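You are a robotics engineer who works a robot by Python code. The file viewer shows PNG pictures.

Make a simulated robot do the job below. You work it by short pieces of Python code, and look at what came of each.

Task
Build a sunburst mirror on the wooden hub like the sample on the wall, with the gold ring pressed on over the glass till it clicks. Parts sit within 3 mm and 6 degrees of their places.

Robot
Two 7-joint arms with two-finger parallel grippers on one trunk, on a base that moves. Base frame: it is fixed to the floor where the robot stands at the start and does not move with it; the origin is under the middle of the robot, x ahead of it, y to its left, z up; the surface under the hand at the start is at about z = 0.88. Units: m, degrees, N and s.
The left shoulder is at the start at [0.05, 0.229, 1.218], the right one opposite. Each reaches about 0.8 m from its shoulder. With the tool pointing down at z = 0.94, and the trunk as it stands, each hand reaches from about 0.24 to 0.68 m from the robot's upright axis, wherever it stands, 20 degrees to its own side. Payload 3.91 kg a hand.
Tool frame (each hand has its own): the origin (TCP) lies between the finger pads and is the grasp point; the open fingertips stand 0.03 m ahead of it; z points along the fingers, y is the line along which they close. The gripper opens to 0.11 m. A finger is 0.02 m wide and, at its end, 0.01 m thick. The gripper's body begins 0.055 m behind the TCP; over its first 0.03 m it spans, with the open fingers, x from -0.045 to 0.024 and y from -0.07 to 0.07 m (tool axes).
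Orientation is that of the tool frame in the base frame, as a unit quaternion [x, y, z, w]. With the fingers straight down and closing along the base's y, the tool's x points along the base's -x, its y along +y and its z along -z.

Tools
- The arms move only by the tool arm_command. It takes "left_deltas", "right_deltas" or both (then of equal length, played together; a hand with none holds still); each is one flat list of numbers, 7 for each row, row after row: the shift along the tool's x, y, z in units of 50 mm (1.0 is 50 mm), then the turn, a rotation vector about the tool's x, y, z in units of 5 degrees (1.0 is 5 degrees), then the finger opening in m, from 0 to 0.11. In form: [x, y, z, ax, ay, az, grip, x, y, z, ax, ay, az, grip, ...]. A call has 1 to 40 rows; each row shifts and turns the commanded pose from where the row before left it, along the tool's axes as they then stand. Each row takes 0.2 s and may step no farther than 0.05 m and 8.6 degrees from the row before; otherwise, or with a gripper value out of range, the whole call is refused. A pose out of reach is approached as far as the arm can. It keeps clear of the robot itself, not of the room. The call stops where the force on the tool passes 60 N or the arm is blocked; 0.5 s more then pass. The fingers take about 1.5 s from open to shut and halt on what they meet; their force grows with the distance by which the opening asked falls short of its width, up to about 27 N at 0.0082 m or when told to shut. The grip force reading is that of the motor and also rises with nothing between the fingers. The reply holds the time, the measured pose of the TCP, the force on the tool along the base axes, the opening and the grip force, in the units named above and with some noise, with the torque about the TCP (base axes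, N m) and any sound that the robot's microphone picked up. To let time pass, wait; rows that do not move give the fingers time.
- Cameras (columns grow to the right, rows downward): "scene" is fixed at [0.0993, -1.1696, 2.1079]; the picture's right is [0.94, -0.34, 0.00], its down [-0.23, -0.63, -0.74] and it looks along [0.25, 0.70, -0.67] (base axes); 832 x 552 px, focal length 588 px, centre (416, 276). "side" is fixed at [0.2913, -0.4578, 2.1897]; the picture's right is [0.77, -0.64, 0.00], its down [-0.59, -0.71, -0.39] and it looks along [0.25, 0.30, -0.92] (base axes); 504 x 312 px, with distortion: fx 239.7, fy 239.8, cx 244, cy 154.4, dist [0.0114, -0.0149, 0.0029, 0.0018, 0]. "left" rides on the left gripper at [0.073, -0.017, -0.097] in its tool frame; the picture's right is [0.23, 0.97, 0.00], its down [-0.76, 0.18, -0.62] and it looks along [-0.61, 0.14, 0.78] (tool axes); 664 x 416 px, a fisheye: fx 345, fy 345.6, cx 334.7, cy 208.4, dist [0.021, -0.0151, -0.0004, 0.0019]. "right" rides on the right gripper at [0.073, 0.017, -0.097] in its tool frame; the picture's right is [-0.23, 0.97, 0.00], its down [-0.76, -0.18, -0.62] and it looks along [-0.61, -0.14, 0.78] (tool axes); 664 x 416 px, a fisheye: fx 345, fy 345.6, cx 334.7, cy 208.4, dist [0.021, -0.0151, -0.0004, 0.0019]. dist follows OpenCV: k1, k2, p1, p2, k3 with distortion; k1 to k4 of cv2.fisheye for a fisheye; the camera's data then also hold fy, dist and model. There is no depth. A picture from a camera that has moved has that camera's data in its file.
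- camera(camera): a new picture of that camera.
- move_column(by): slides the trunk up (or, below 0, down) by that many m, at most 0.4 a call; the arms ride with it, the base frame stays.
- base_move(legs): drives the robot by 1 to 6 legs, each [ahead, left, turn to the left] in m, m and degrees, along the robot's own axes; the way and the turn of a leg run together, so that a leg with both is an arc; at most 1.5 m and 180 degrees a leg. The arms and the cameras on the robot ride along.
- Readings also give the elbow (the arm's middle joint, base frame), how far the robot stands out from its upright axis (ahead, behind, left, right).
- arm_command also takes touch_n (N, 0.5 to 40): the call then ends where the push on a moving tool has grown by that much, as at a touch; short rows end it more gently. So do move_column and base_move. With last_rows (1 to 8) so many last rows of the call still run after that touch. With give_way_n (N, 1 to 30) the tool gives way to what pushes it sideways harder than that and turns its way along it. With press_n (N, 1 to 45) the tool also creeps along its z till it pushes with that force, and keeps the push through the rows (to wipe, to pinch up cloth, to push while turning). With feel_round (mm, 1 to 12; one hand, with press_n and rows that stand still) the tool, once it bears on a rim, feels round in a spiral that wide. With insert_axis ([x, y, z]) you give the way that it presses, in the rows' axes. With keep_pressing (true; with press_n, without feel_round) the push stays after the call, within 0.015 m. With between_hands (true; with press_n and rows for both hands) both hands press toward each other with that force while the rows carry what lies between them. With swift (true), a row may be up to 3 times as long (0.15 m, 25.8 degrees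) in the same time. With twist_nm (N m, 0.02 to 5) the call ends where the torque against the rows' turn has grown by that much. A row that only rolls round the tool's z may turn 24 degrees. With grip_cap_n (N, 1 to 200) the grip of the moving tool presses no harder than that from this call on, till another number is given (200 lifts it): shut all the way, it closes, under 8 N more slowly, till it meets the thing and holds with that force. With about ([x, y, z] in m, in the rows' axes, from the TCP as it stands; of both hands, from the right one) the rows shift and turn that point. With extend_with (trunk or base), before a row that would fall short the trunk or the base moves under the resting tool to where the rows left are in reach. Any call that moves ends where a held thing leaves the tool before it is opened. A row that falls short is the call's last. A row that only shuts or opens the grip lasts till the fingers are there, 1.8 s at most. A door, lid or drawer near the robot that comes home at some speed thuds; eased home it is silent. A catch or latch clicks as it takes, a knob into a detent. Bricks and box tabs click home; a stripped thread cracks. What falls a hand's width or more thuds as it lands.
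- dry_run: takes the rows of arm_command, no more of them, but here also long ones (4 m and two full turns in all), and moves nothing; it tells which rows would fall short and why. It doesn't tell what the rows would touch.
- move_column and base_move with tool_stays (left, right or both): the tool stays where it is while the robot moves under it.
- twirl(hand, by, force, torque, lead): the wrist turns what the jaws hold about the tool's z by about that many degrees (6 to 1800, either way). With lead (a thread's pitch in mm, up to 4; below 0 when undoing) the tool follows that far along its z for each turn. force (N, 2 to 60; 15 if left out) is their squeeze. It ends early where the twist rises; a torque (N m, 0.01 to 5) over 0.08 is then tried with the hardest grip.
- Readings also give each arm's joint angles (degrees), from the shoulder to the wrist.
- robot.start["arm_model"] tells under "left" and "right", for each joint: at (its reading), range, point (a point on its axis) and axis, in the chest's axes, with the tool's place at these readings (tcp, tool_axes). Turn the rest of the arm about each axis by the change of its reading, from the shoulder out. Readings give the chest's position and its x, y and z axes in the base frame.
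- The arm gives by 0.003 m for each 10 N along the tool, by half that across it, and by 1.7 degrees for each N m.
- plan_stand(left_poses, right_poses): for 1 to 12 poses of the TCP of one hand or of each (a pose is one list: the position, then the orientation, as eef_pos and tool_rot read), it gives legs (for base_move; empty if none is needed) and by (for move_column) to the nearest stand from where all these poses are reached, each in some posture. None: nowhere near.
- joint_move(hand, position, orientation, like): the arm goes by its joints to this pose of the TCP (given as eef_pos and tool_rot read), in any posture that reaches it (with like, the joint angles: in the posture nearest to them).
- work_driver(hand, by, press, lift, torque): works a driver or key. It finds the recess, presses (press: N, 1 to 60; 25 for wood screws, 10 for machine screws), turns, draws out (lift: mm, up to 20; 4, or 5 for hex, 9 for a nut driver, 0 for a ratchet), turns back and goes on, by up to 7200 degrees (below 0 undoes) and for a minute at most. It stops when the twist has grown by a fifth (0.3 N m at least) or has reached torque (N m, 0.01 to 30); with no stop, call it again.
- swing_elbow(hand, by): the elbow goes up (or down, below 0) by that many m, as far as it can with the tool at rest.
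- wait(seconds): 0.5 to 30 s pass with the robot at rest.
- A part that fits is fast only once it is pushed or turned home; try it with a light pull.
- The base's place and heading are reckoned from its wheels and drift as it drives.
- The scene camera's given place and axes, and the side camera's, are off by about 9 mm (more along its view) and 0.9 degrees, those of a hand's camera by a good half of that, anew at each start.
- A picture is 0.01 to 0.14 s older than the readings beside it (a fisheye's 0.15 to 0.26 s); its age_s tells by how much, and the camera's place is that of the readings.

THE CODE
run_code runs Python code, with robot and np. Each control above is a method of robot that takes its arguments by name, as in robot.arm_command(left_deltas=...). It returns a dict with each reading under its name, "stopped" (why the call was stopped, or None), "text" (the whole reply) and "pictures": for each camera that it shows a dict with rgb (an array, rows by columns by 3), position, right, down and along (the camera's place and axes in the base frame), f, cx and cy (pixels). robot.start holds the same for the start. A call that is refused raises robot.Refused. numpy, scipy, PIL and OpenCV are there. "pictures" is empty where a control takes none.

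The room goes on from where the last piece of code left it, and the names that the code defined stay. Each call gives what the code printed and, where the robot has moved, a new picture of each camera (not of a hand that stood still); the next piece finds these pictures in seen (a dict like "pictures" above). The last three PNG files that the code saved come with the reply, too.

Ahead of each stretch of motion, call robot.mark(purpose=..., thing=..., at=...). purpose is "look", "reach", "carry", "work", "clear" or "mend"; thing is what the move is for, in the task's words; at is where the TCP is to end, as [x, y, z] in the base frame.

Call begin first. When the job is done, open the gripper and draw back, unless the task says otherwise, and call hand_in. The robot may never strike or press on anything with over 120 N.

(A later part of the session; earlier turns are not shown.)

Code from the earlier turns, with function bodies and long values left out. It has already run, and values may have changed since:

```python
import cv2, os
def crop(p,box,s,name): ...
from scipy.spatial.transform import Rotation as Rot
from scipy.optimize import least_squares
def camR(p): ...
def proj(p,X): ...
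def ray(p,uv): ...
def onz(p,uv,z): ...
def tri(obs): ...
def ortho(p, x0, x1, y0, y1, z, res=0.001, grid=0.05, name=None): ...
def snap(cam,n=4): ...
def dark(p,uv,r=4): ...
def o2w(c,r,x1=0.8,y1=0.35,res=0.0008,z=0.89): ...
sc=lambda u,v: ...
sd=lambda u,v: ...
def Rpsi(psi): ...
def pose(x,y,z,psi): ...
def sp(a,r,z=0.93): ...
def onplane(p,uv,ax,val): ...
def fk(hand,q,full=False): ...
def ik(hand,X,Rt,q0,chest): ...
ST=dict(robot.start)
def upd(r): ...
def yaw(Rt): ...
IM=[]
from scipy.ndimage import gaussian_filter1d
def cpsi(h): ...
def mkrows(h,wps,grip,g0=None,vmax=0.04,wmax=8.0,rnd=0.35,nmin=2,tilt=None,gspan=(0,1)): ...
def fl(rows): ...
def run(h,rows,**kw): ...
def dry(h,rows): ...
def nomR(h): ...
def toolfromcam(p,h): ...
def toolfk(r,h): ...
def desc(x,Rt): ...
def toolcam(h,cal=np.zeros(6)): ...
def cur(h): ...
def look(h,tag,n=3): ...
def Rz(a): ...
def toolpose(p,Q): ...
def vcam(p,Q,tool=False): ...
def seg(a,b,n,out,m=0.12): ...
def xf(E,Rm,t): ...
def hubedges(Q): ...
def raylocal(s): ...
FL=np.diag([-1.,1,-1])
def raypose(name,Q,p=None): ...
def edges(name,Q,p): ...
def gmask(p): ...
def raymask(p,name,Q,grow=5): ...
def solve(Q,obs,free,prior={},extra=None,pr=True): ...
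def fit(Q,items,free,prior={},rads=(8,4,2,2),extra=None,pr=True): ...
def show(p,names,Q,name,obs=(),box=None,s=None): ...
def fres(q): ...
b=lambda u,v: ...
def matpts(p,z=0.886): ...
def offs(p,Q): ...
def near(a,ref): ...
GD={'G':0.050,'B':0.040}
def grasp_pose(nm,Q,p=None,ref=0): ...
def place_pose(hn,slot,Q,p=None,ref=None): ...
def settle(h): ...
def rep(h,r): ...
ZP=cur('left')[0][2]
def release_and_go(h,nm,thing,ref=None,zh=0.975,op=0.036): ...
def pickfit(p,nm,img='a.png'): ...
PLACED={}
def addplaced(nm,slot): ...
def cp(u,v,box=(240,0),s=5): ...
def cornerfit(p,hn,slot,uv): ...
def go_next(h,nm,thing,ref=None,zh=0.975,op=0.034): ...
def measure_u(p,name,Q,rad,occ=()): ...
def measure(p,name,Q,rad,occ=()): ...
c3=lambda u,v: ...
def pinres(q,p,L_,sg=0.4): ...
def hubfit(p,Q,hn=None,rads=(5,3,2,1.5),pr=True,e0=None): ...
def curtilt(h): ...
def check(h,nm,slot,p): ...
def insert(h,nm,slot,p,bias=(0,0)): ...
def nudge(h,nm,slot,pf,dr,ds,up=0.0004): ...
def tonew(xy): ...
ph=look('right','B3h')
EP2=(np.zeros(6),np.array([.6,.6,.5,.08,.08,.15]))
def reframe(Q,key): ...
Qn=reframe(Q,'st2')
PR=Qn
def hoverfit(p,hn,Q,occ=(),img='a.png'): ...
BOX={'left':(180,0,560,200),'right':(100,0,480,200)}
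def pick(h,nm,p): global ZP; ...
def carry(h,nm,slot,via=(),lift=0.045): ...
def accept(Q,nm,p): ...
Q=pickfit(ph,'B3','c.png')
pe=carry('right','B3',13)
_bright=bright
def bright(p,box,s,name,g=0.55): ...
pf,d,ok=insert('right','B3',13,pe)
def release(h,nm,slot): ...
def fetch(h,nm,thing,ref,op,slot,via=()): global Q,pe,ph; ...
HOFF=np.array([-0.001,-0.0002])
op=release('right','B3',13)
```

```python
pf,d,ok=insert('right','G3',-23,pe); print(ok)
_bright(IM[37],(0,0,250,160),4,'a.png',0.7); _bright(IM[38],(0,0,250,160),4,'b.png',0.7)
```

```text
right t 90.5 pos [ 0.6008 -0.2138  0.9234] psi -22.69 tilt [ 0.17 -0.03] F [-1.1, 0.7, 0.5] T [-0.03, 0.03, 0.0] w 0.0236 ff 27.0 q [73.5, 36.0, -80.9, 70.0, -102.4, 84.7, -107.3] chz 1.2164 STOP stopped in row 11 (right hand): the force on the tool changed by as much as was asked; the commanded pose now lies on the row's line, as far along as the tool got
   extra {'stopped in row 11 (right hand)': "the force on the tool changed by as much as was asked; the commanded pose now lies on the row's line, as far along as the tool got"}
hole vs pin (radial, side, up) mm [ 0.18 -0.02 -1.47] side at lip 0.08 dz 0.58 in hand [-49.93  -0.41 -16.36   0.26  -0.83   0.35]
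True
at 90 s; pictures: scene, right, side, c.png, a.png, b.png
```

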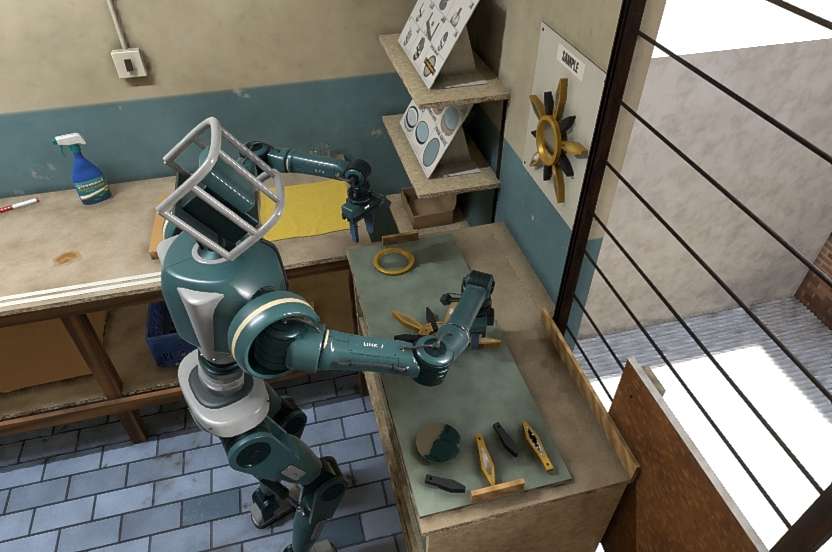

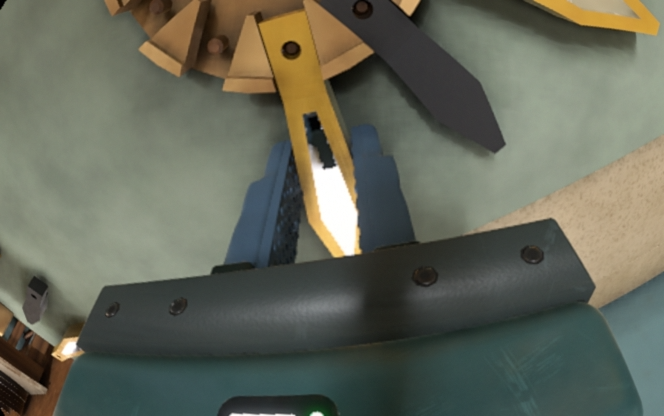

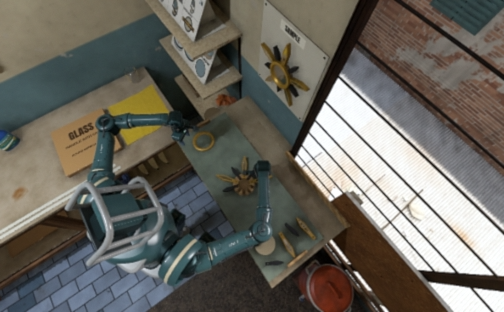

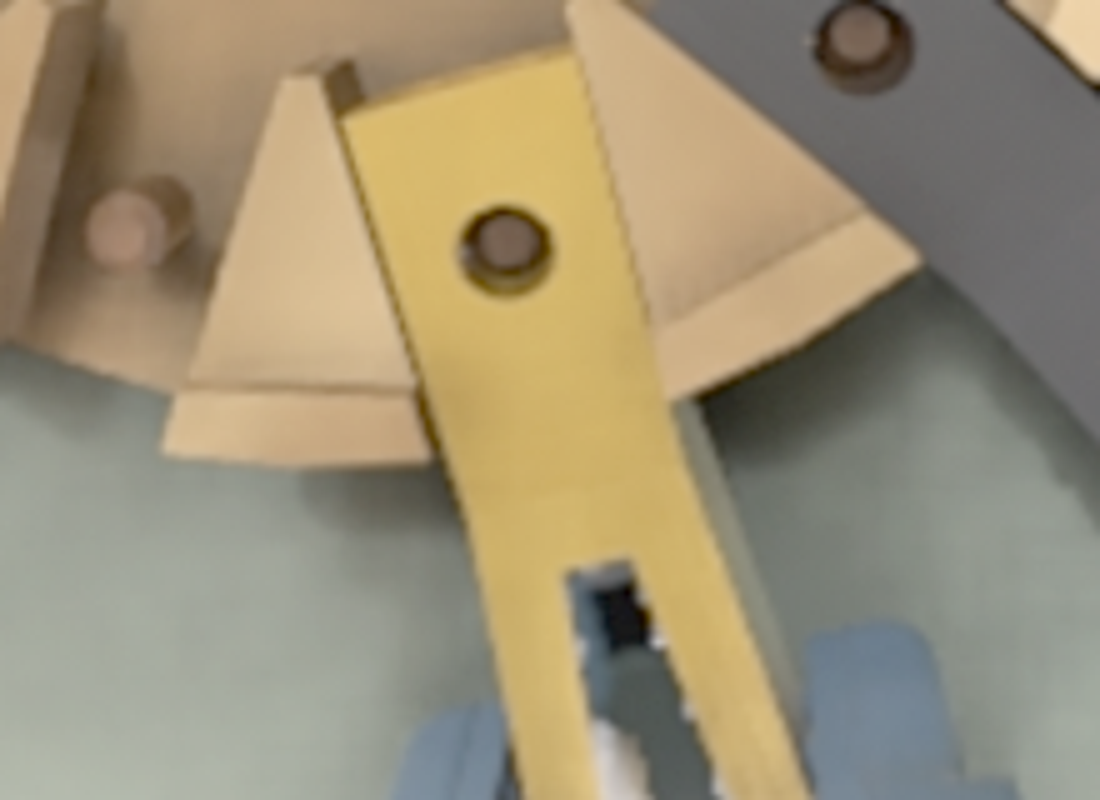

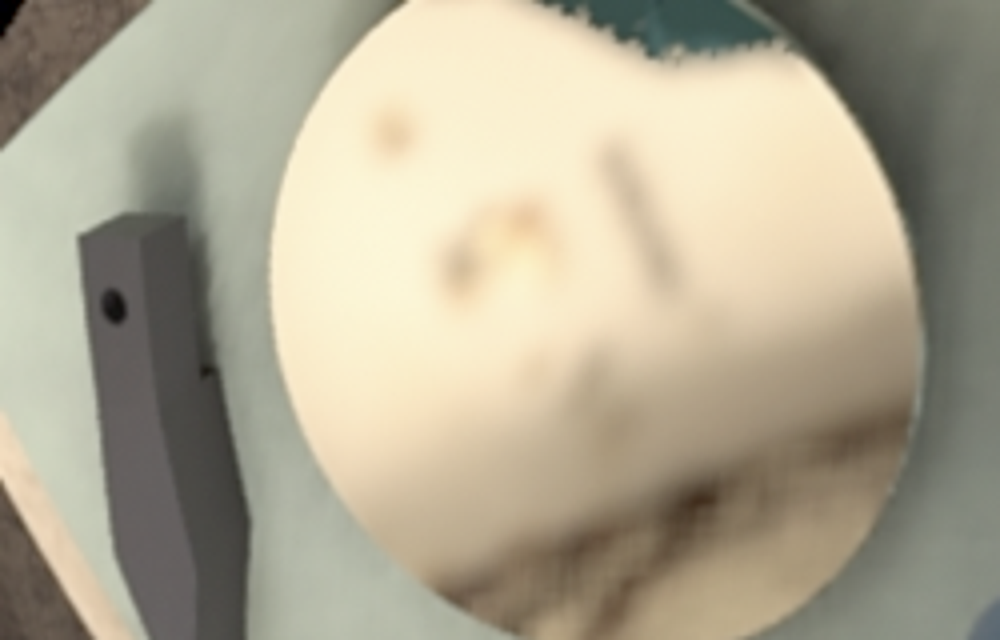

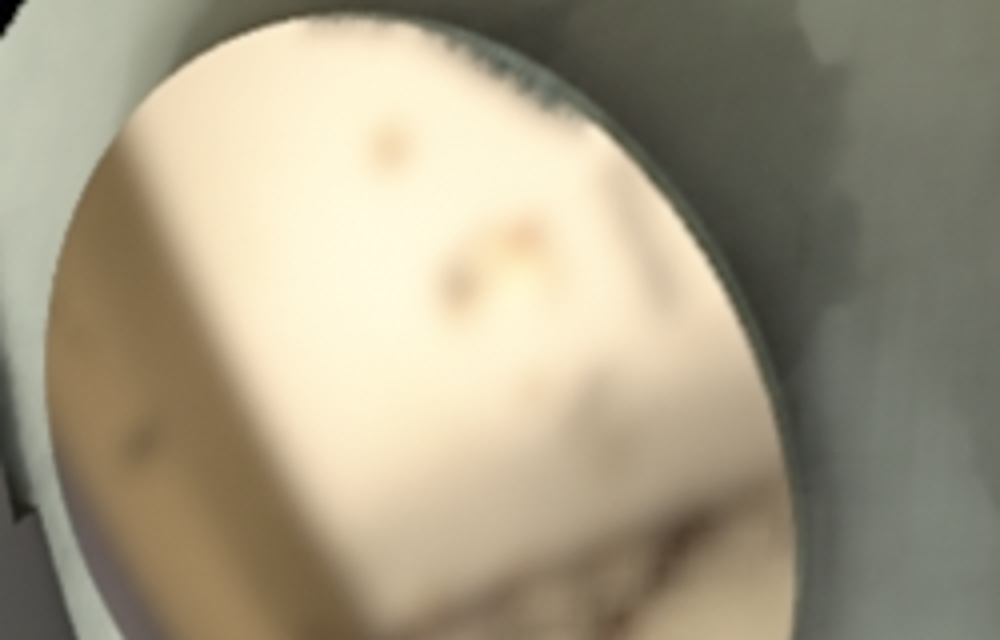

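```python
_edges=edges; _meas3=measure
AN=np.radians(np.arange(0,360,4)); CS=np.c_[np.cos(AN),np.sin(AN),0*AN]
def circ(r,z,sg=1): return np.hstack([CS*r+[0,0,z],CS[:,[1,0,2]]*[-1,1,0],CS*sg])
def objpose(name,Q,p):
    v=Q[name]
    if name.startswith('h'):
        x,Rm=toolpose(p,Q); Rm=Rm@FL; return Rm@Rot.from_euler('YX',v[3:5],degrees=True).as_matrix(),x+Rm@v[:3]/1000
    return Rot.from_euler('YX',v[3:5],degrees=True).as_matrix(),v[:3]/1000
def edges(name,Q,p):
    if 'glass' in name: return xf(circ(Q['glr'][0],0),*objpose(name,Q,p)),np.zeros(90,int)
    if 'ring' in name:
        r0,z1,r2,z2,r3,z3=Q['rs']; return xf(np.vstack([circ(r0,0),circ(r0,z1),circ(r2,z2,-1),circ(r3,z3,-1)]),*objpose(name,Q,p)),np.repeat(np.arange(4),90)
    return _edges(name,Q,p)
def measure_c(p,name,Q,rad,occ=()):
    v=vcam(p,Q); E,kind=edges(name,Q,p); X=E[:,:3]
    uv=proj(v,X); t=proj(v,X+E[:,3:6]*1e-4)-uv; t/=np.linalg.norm(t,axis=1)[:,None]
    n=t[:,::-1]*[1,-1]; ok=np.ones(len(X),bool); D=v['position']-X; sl=(D*E[:,6:9]).sum(1)/D[:,2]
    if 'ring' in name:
        ok=((kind==0)&(sl>0.12))|((kind==1)&(sl>-0.6)&((sl>0.12)|(sl<0)))|((kind==2)&((sl>-0.25)|(sl<-0.6)))|((kind==3)&(sl>-0.3))
    M=gmask(p); Hh,Ww=M.shape; ok&=(uv[:,0]>3)&(uv[:,0]<Ww-4)&(uv[:,1]>2)&(uv[:,1]<Hh-3)
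    ui=np.clip(uv.round().astype(int),0,[Ww-1,Hh-1]); ok&=~M[ui[:,1],ui[:,0]]
    f=p['rgb'].astype(np.float32)+15; s=np.arange(-rad-0.75,rad+0.76,0.25); prof=0
    for dt in (-1,0,1):
        q=(uv[:,None,:]+s[None,:,None]*n[:,None,:]+dt*t[:,None,:]).astype(np.float32)
        prof=prof+cv2.remap(f,q[...,0].copy(),q[...,1].copy(),cv2.INTER_CUBIC,borderMode=cv2.BORDER_REPLICATE)/3
    g=np.linalg.norm(gaussian_filter1d(prof,2.0,axis=1,order=1,mode='nearest')/prof.mean(1,keepdims=True),axis=2)*4/1.7
    j=np.argmax(g*np.exp(-0.5*(s/(rad*1.2))**2),1); ok&=(j>1)&(j<len(s)-2); j=np.clip(j,1,len(s)-2); ii=np.arange(len(X))
    a,b,c=g[ii,j-1],g[ii,j],g[ii,j+1]; ok&=b>0.03
    off=s[j]+0.25*np.clip(0.5*(a-c)/np.minimum(a-2*b+c,-1e-9),-1,1); i=np.where(ok)[0]
    return dict(p=p,name=name,i=i,uv=(uv+n*off[:,None])[i],n=n[i],w=np.clip(b[i]/0.08,0.3,1))
def measure(p,name,Q,rad,occ=()):
    return (measure_c if ('glass' in name or 'ring' in name) else _meas3)(p,name,Q,rad,occ)
# start values from hand-picked rim points
GP=[(IM[37],[cp(u,v,(0,0),4) for u,v in ((272,280),(300,115),(400,5),(800,55),(915,280),(890,490),(830,590),(430,588),(320,470))]),
    (IM[38],[cp(u,v,(0,0),4) for u,v in ((47,360),(125,122),(300,18),(600,130),(740,320),(795,560),(90,590))]),
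    (IM[30],[(136,19.5),(100.5,63),(143,107),(178,68)])]
def f(x): return np.concatenate([np.linalg.norm(onz(vcam(p,PR),u,x[2]/1000)[:,:2]*1000-x[:2],axis=1)-x[3] for p,u in GP])
so=least_squares(f,[400,-470,910,50]); print(so.x,so.fun.round(1))
Q=dict(PR); Q['glass']=np.r_[so.x[:3],0,0]; Q['glr']=so.x[3:]
GV=[IM[i] for i in (1,2,3,30,37,38)]; Q['e38']=PR['e37'].copy()
Q,ob=fit(Q,[(p,'glass') for p in GV],[('glass',[0,1,2]),'glr','e37','e38'],{'e37':EP2,'e38':EP2},(3,2,1.5))
PR['glass']=Q['glass']; PR['glr']=Q['glr']
print('block',tri([(vcam(IM[30],PR),(45.5,96)),(vcam(IM[1],PR),(74,186.5)),(vcam(IM[3],PR),(297,228))]),tri([(vcam(IM[30],PR),(66,172)),(vcam(IM[1],PR),(110,245))]))
show(IM[38],['glass'],Q,'a.png',ob); crop(IM[3],(280,110,450,270),6,'b.png')
```

```text
[ 399.7732 -478.9827  913.607    51.7744] [-0.3  1.3  0.2 -0.3 -0.4 -0.7  0.4 -0.7  0.5 -1.1 -0.4 -0.  -0.3 -0.  -0.4  0.6  0.2 -0.6  0.8  1.1]
  glass [ 400.2  -479.93  912.24    0.      0.  ] +- [0.12 0.19 0.27]
  glr [52.12] +- [0.08]
  e37 [ 0.57  0.52  0.34 -0.   -0.01  0.02] +- [0.26 0.23 0.3  0.07 0.08 0.14]
  e38 [ 0.41  0.69  0.48 -0.03  0.02 -0.  ] +- [0.24 0.21 0.26 0.07 0.07 0.14]
  res [(1, 'glass', 90, 0.14), (2, 'glass', 90, 0.12), (3, 'glass', 90, 0.39), (30, 'glass', 90, 0.14), (37, 'glass', 75, 0.11), (38, 'glass', 87, 0.15)] cost 34.7
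block (array([ 0.4203, -0.6332,  0.9188]), [array([-0.1, -0.7]), array([ 0.6, -1.4]), array([0.2, 2.2])]) (array([ 0.5304, -0.627 ,  0.9338]), [array([-0.3, -0.3]), array([0.3, 0.2])])
at 90 s; pictures: a.png, b.png
```

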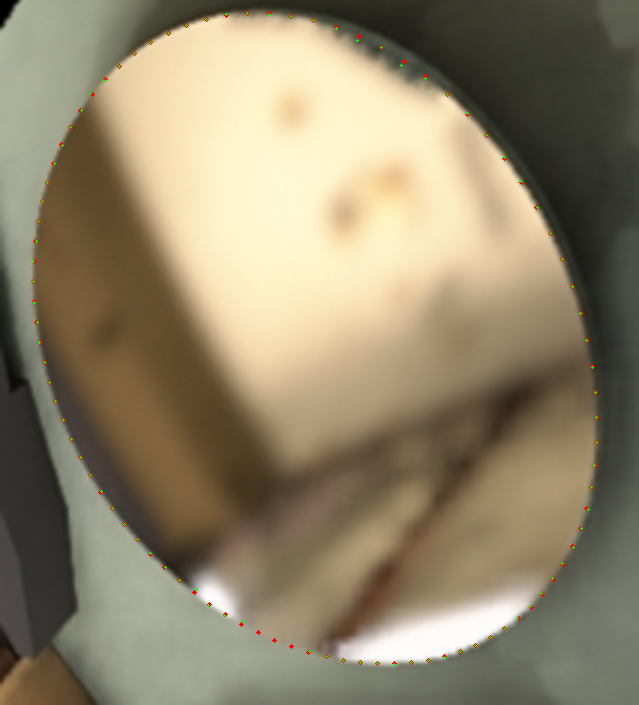

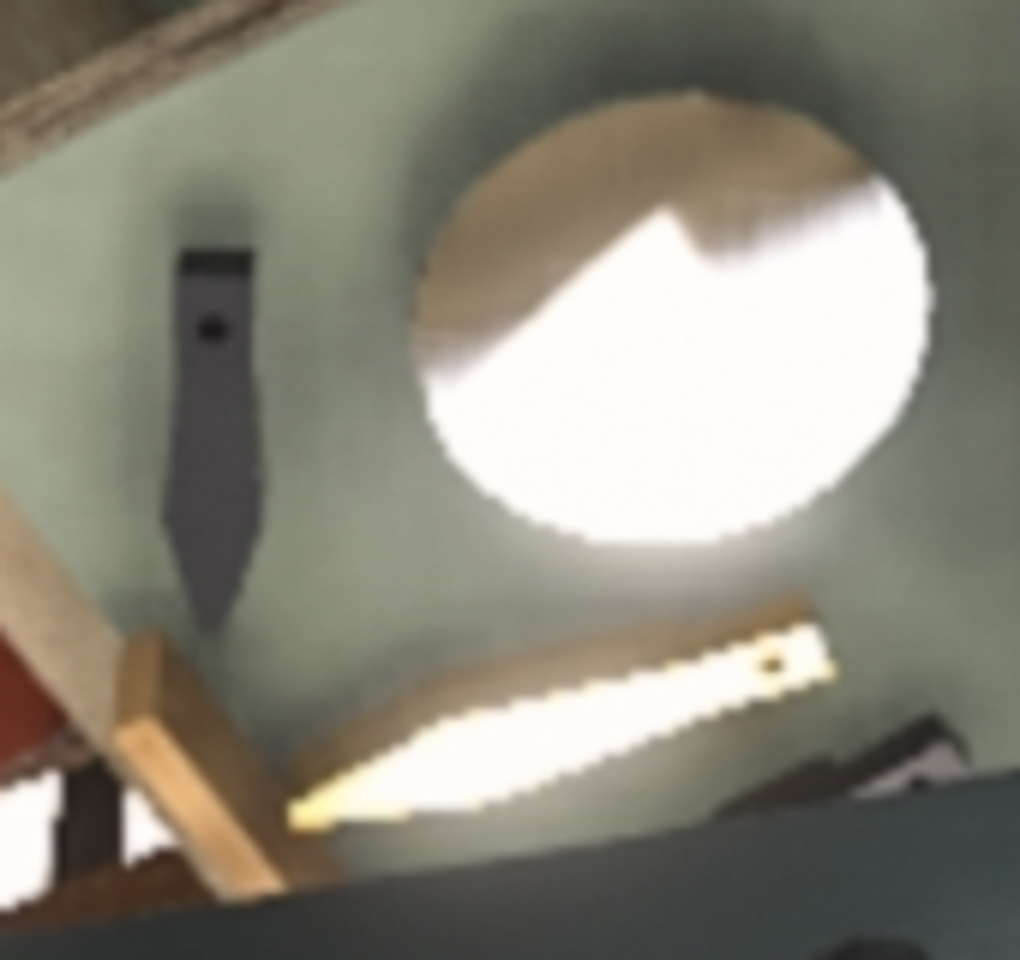

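```python
op=release('right','G3',-23); fetch('right','B5','near black ray on the right',-35,op,-58)
```

```text
right t 91.0 pos [ 0.6004 -0.214   0.9226] psi -22.69 tilt [ 0.07 -0.06] F [-0.01, 0.12, 0.65] T [0.01, -0.01, -0.01] w 0.0358 ff 0.0 q [73.4, 36.0, -80.9, 70.0, -102.4, 84.7, -107.3] chz 1.2165  
dry 14 every row is in reach
right t 94.2 pos [ 0.3846 -0.5807  0.974 ] psi -34.32 tilt [-0.03 -0.03] F [0.9, -0.5, 0.2] T [0.0, 0.03, 0.03] w 0.0498 ff 0.1 q [66.8, 111.2, -84.2, 112.6, -88.4, 72.2, -127.6] chz 1.2167  
  B5 [ 351.97 -558.76  -34.48] +- [0.14 0.16 0.12]
  e41 [0.   0.   0.95 0.   0.   0.  ] +- [0.44]
  res [(41, 'B5', 96, 0.16)] cost 4.0
was [ 352.5162 -558.3715  -34.4937]
right t 96.8 pos [ 0.3828 -0.5789  0.9232] psi -34.46 tilt [0.34 0.14] F [-0.03, -0.05, -0.07] T [-0.02, 0.02, 0.02] w 0.0205 ff 27.3 q [63.3, 108.0, -90.6, 110.8, -91.6, 62.4, -125.9] chz 1.2167  
  hB5 [-36.25  -0.42 -15.48   0.39   0.    -0.02] +- [0.17 0.11 0.54 0.21 0.34 0.38]
  res [(42, 'hB5', 65, 0.14)] cost 1.5
dry 17 every row is in reach
right t 100.5 pos [ 0.5563 -0.2465  0.9438] psi -58.91 tilt [-0.25  0.08] F [-1.0, 0.0, -0.4] T [0.02, 0.0, 0.01] w 0.0205 ff 26.7 q [72.4, 46.7, -79.0, 87.0, -101.6, 87.5, -65.2] chz 1.2164  
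right t 101.0 pos [ 0.5562 -0.2462  0.944 ] psi -58.80 tilt [-0.16  0.04] F [-0.08, -0.1, -0.16] T [0.01, 0.01, 0.0] w 0.0205 ff 27.2 q [72.4, 46.7, -79.0, 87.1, -101.7, 87.5, -65.2] chz 1.2164  
  hB5 [-36.25  -0.43 -15.47   0.46  -0.02  -0.03] +- [0.11 0.07 0.26 0.15 0.23 0.28]
  res [(43, 'hB5', 74, 0.17)] cost 2.4
  e43 [ 0.8   0.18 -0.06  0.    0.01 -0.  ] +- [0.13 0.19 0.18 0.05 0.05 0.13]
  G3 [ 555.28 -194.53  -22.62] +- [0.13 0.17 0.15]
  res [(43, 'hub', 65, 0.12), (43, 'G3', 64, 0.15)] cost 4.5
aimed 0.5552034288789897 -0.24698378376759486 target [  0.5554  -0.2467 -58.773 ] corr mm [-0.7533 -0.5315] 0.03115919071888129
at 101 s; pictures: scene, right, side, c.png, b.png, a.png
```

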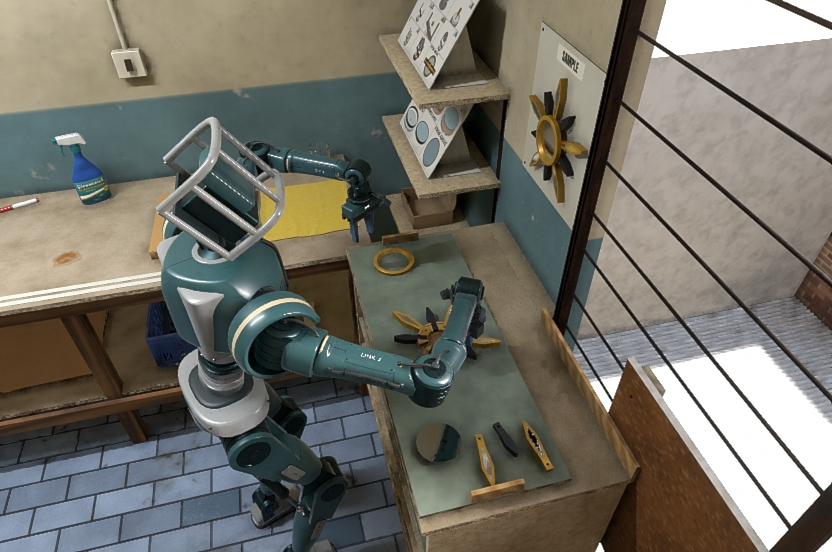

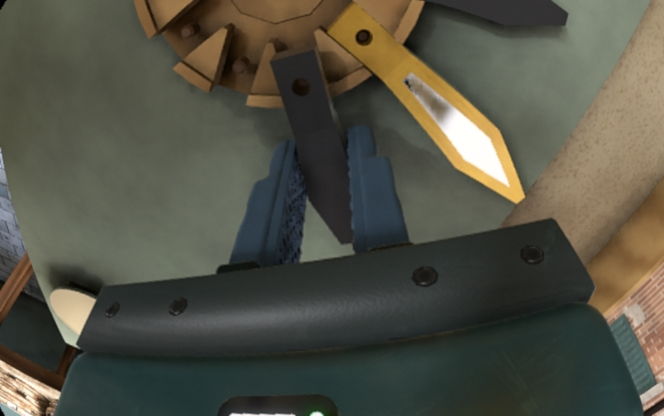

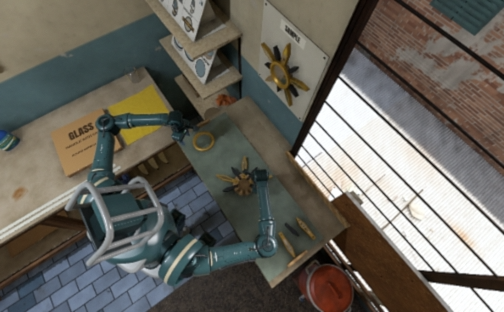

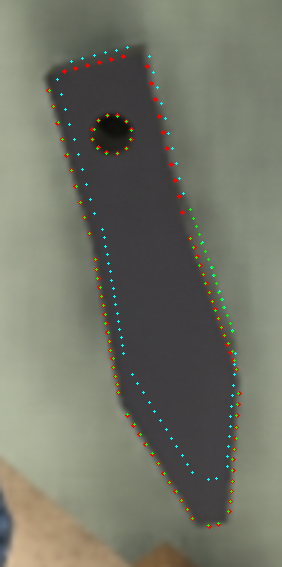

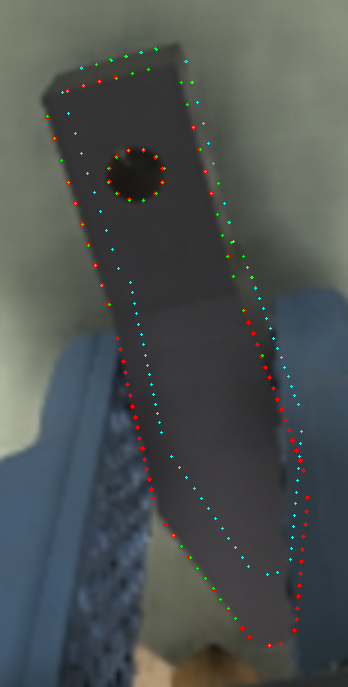

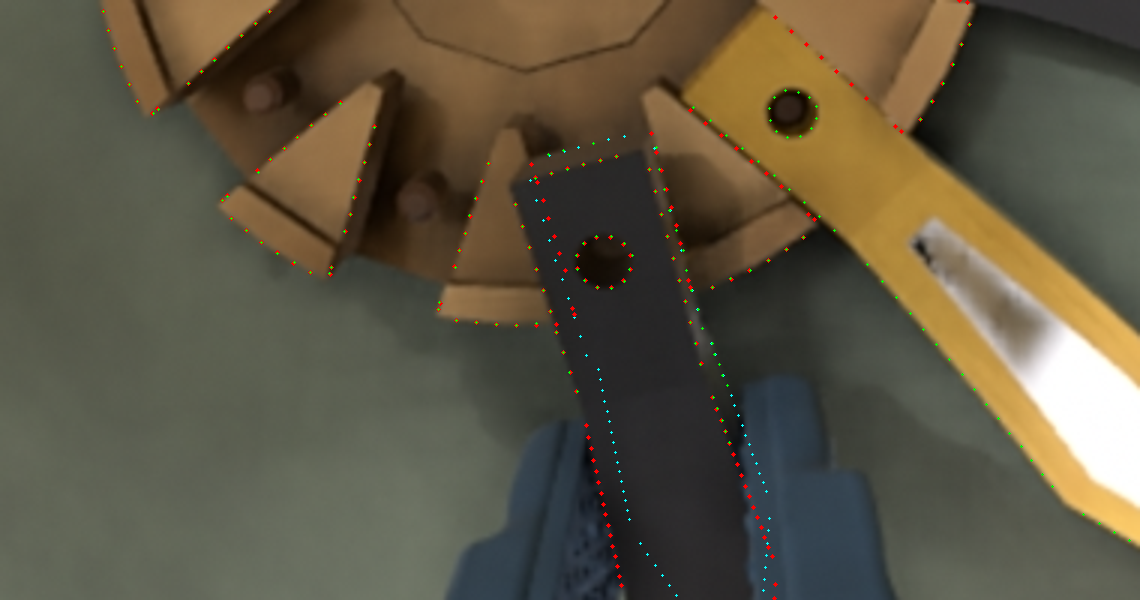

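```python
pf,d,ok=insert('right','B5',-58,pe); print(ok)
_bright(IM[41],(200,0,664,290),2.5,'a.png',0.8); _bright(IM[42],(364,0,664,250),3.5,'b.png',0.7)
```

```text
right t 104.0 pos [ 0.5546 -0.247   0.9232] psi -58.87 tilt [-0.23  0.05] F [1.2, 0.2, 0.6] T [0.0, -0.03, 0.01] w 0.0205 ff 26.9 q [70.4, 46.4, -79.7, 86.3, -102.9, 85.2, -65.4] chz 1.2164 STOP stopped in row 11 (right hand): the force on the tool changed by as much as was asked; the commanded pose now lies on the row's line, as far along as the tool got
   extra {'stopped in row 11 (right hand)': "the force on the tool changed by as much as was asked; the commanded pose now lies on the row's line, as far along as the tool got"}
hole vs pin (radial, side, up) mm [-0.22 -0.38 -0.28] side at lip -0.45 dz -0.03 in hand [-36.36  -0.45 -15.2    0.53  -0.03  -0.37]
True
at 104 s; pictures: scene, right, side, c.png, a.png, b.png
```

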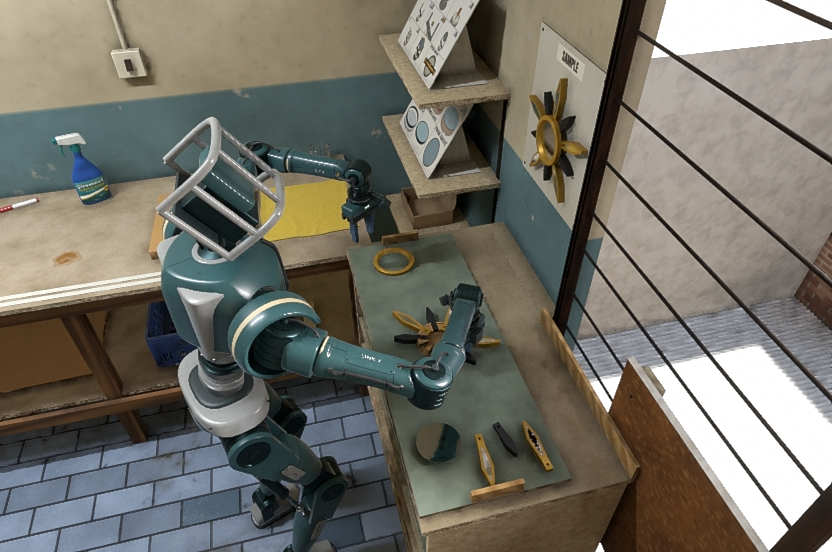

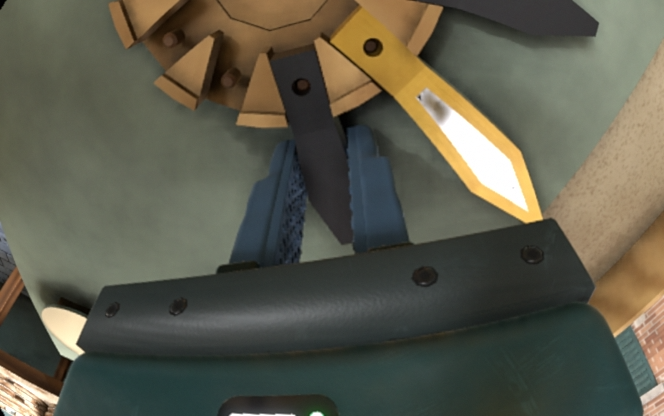

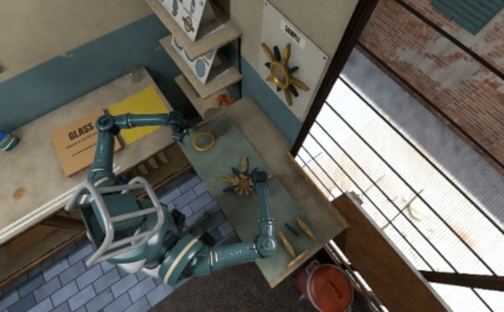

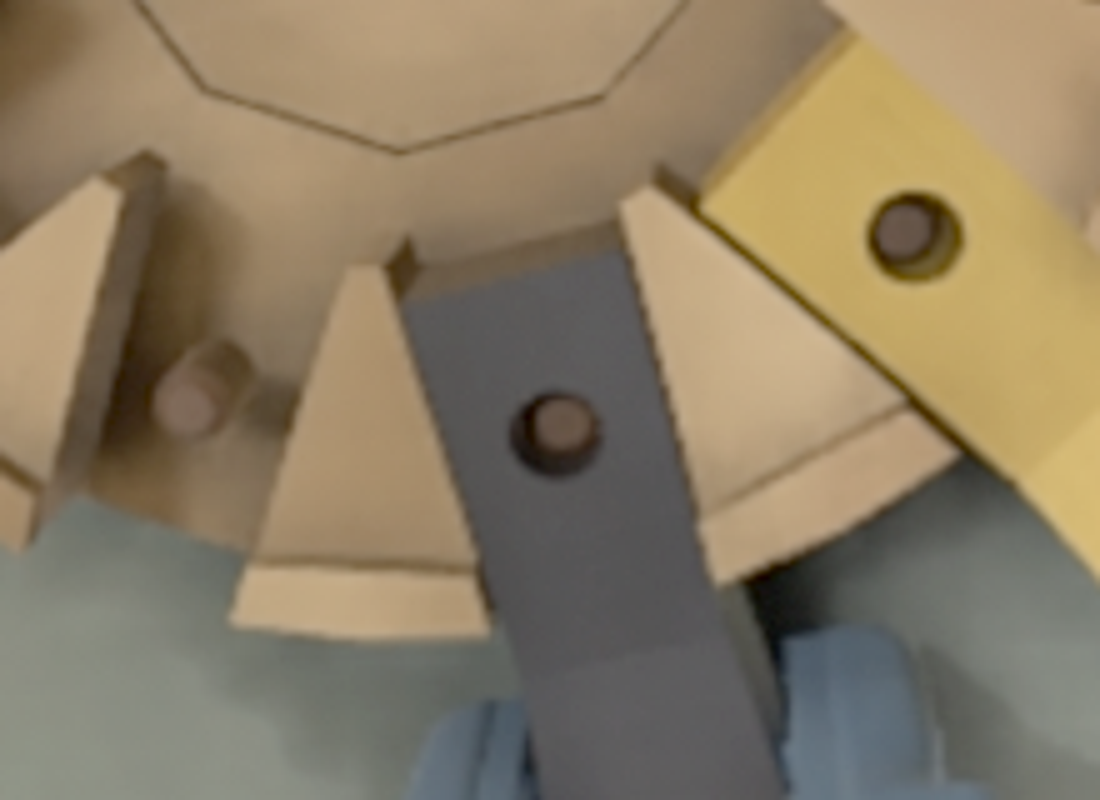

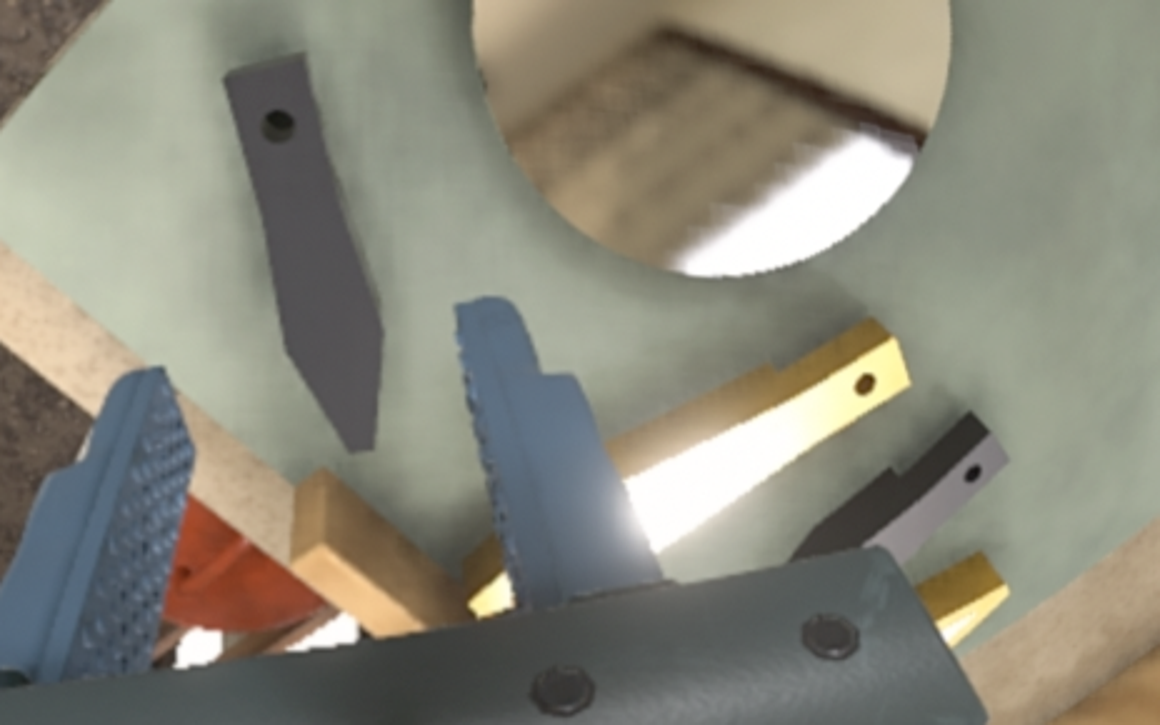

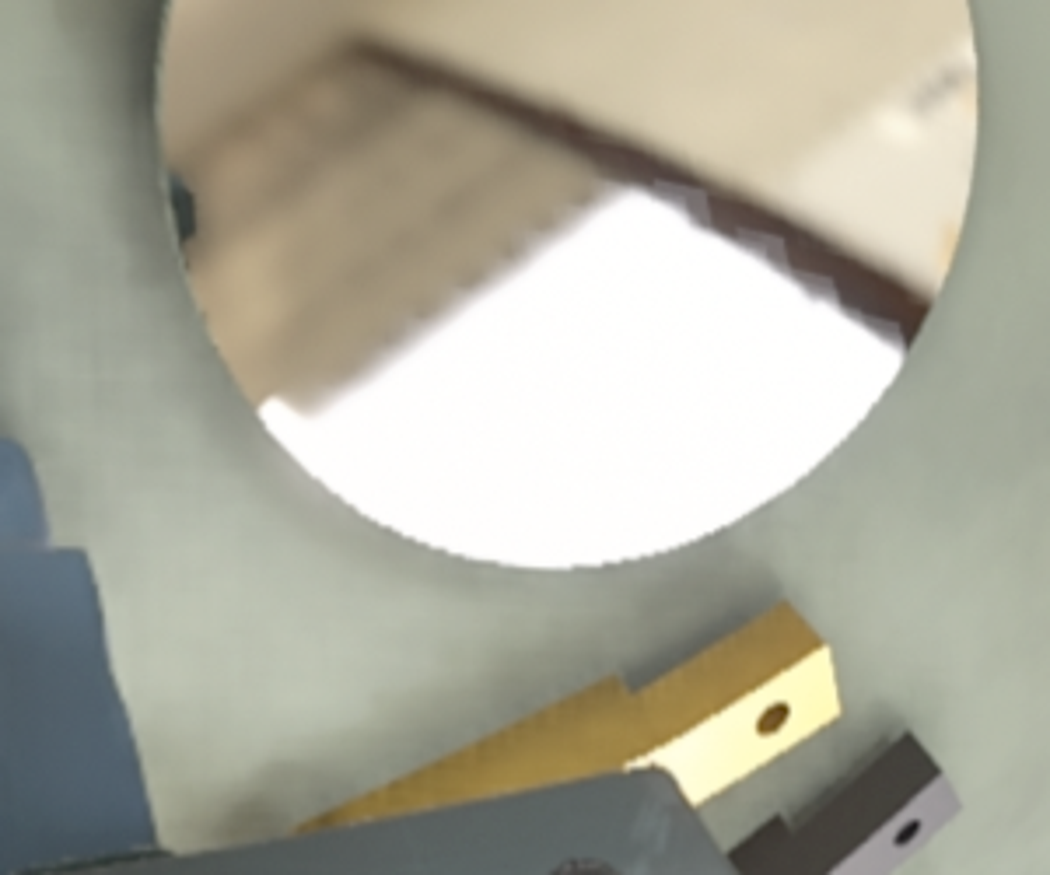

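```python
LS=np.zeros(2)
def carry(h,nm,slot,via=(),lift=0.045):
    hn='h'+nm; p0=cur(h)[0]; ps=cpsi(h); x,y,psi=place_pose(hn,slot,PR); psi=near(psi,slot); x+=HOFF[0]; y+=HOFF[1]
    robot.mark(purpose='carry',thing=('gold' if nm[0]=='G' else 'black')+' ray',at=[float(x),float(y),float(ZP)])
    rows=mkrows(h,[(p0[0]+LS[0],p0[1]+LS[1],ZP+lift,ps),*via,(x,y,ZP+0.042,psi),(x,y,ZP+0.034,psi)],0.0,vmax=0.035,wmax=8.3)
    rows=np.vstack([rows]+[[0,0,s/0.05,0,0,0,0] for s in (0.006,0.005,0.0035)])
    d=dry(h,rows); assert 'every row is in reach' in d['text']
    r=run(h,rows); assert not r['stopped']; rep(h,settle(h))
    p=look(h,nm+'hover'); Q=hoverfit(p,hn,PR,tuple(PLACED)); PR[hn]=Q[hn]; PR['e%d'%p['id']]=Q['e%d'%p['id']]
    t=np.array(place_pose(hn,slot,PR,p)); print('aimed',x,y,'target',t,'corr mm',(t[:2]-cur(h)[0][:2])*1000,near(t[2],slot)-cpsi(h))
    return p
LS=np.array([0.001,0.010])
op=release('right','B5',-58); fetch('right','G5','gold ray by the wooden stop',-98,op,-94); LS=np.zeros(2)
```

```text
right t 104.5 pos [ 0.5542 -0.2466  0.9233] psi -58.78 tilt [-0.23  0.07] F [0.05, 0.27, 0.32] T [-0.02, -0.03, 0.01] w 0.0322 ff 0.2 q [70.4, 46.4, -79.7, 86.4, -102.9, 85.2, -65.4] chz 1.2164  
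dry 11 every row is in reach
right t 107.1 pos [ 0.4857 -0.5512  0.9751] psi -98.29 tilt [0.18 0.31] F [0.5, 1.1, 0.5] T [0.02, 0.0, 0.02] w 0.0508 ff 0.0 q [63.8, 92.1, -73.9, 96.0, -89.9, 79.6, -61.2] chz 1.2164  
  G5 [ 493.36 -500.56  -98.62] +- [0.11 0.17 0.08]
  e45 [0.   0.   0.21 0.   0.   0.  ] +- [0.37]
  res [(45, 'G5', 96, 0.19)] cost 4.1
was [ 492.9673 -500.9737  -98.6449]
right t 109.6 pos [ 0.4859 -0.5496  0.9227] psi -99.02 tilt [-0.06 -0.22] F [-0.04, 0.22, 0.11] T [0.01, 0.0, 0.01] w 0.0235 ff 26.9 q [58.9, 89.3, -77.4, 93.7, -91.8, 71.7, -59.8] chz 1.2164  
  hG5 [-49.93  -0.77 -14.25   0.67   0.08   0.06] +- [0.16 0.1  0.54 0.17 0.34 0.39]
  res [(46, 'hG5', 63, 0.19)] cost 2.8
dry 14 every row is in reach
right t 112.8 pos [ 0.5049 -0.2731  0.9414] psi -94.97 tilt [-0.06  0.22] F [-0.6, 0.4, -0.1] T [0.0, 0.01, 0.0] w 0.0235 ff 26.6 q [67.8, 55.9, -76.6, 101.9, -102.9, 87.3, -23.7] chz 1.2166  
right t 113.3 pos [ 0.5052 -0.2729  0.9419] psi -94.99 tilt [0.01 0.3 ] F [0.02, 0.13, -0.1] T [0.01, 0.01, 0.0] w 0.0235 ff 27.0 q [67.8, 55.9, -76.5, 101.9, -102.9, 87.3, -23.7] chz 1.2166  
  hG5 [-49.91  -0.79 -14.26   0.67   0.13   0.1 ] +- [0.12 0.08 0.27 0.16 0.27 0.29]
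  res [(47, 'hG5', 63, 0.18)] cost 3.1
  e47 [1.57 0.31 0.3  0.   0.   0.2 ] +- [0.25 0.1  0.25 0.05 0.05 0.16]
  B5 [ 536.65 -215.88  -58.23] +- [0.18 0.17 0.2 ]
  res [(47, 'hub', 48, 0.16), (47, 'B5', 68, 0.14)] cost 6.5
aimed 0.505302118591454 -0.27264001466838034 target [  0.5048  -0.2725 -95.1953] corr mm [-0.4454  0.4278] -0.20052351623488107
at 113 s; pictures: scene, right, side, c.png, b.png, a.png
```

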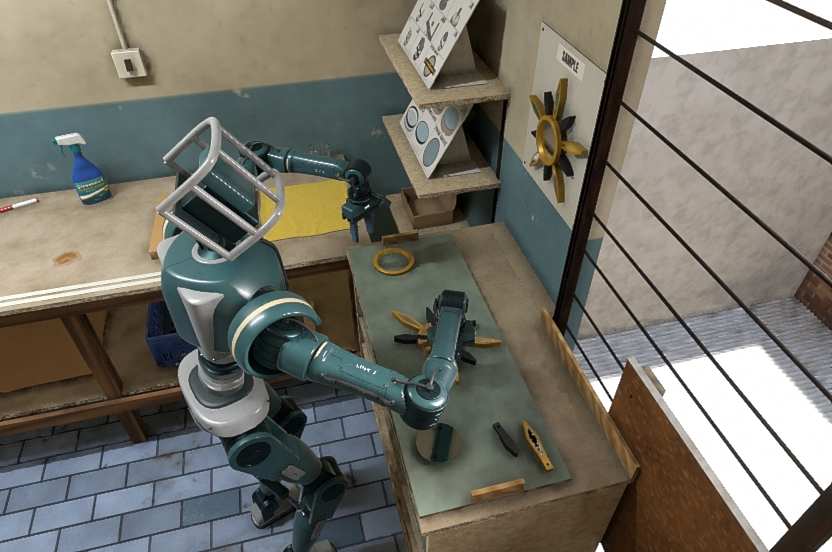

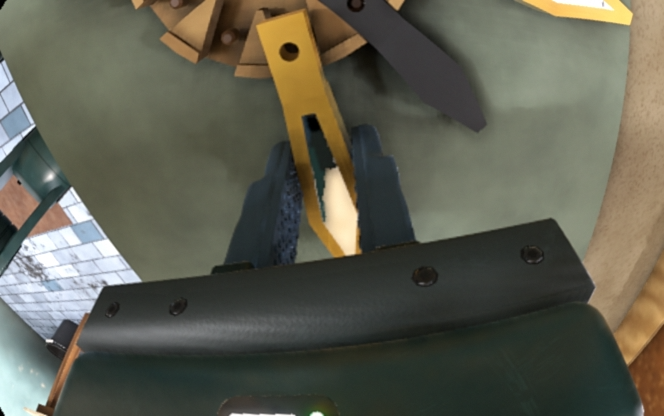

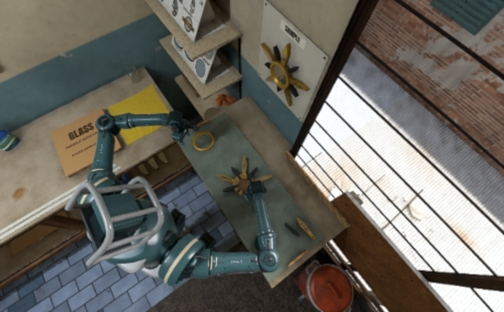

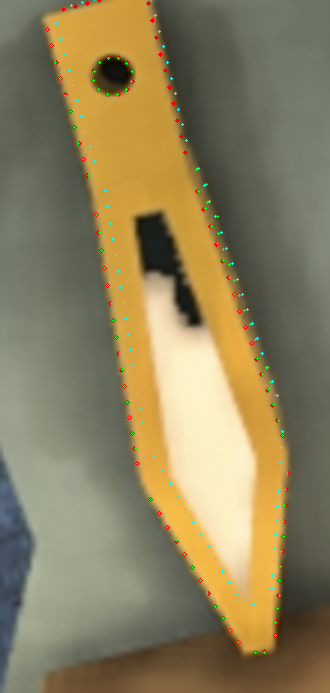

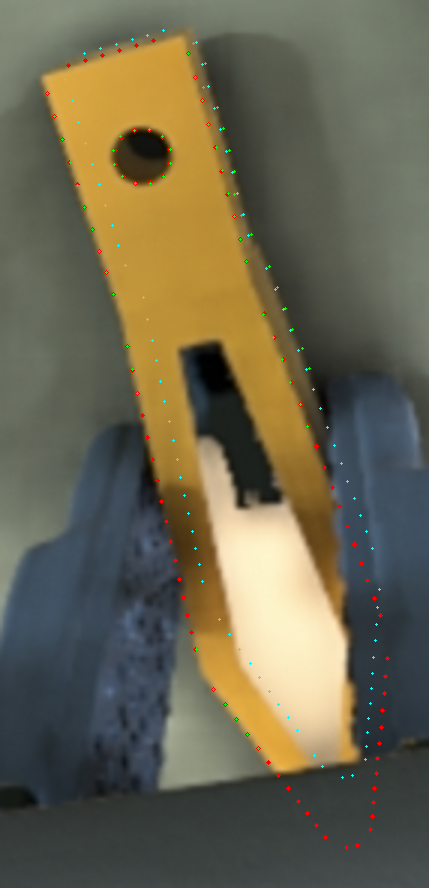

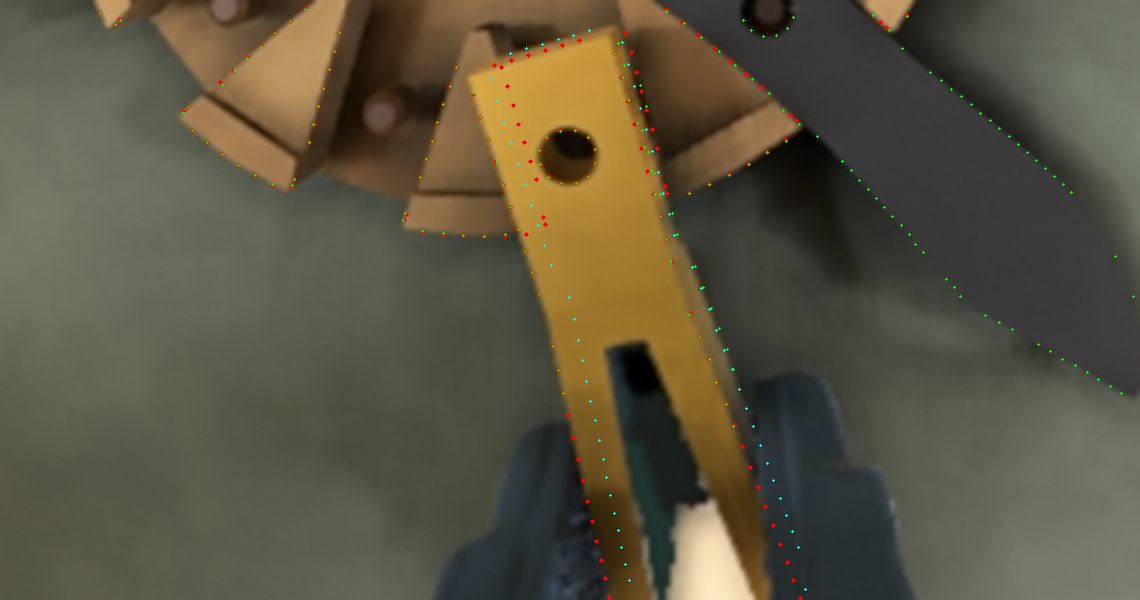

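```python
pf,d,ok=insert('right','G5',-94,pe,bias=(0,0.15)); print(ok)
```

```text
right t 116.1 pos [ 0.504  -0.272   0.9219] psi -94.90 tilt [-0.19 -0.32] F [0.0, -0.2, 0.4] T [-0.09, -0.01, 0.0] w 0.0235 ff 26.6 q [67.5, 55.1, -79.5, 100.7, -104.0, 84.8, -23.5] chz 1.2165 STOP stopped in row 10 (right hand): the force on the tool changed by as much as was asked; the commanded pose now lies on the row's line, as far along as the tool got
   extra {'stopped in row 10 (right hand)': "the force on the tool changed by as much as was asked; the commanded pose now lies on the row's line, as far along as the tool got"}
hole vs pin (radial, side, up) mm [-0.39 -0.53 -1.57] side at lip -0.39 dz -0.78 in hand [-49.71  -0.98 -15.11   0.83  -0.57   0.5 ]
True
at 116 s; pictures: scene, right, side, c.png
```

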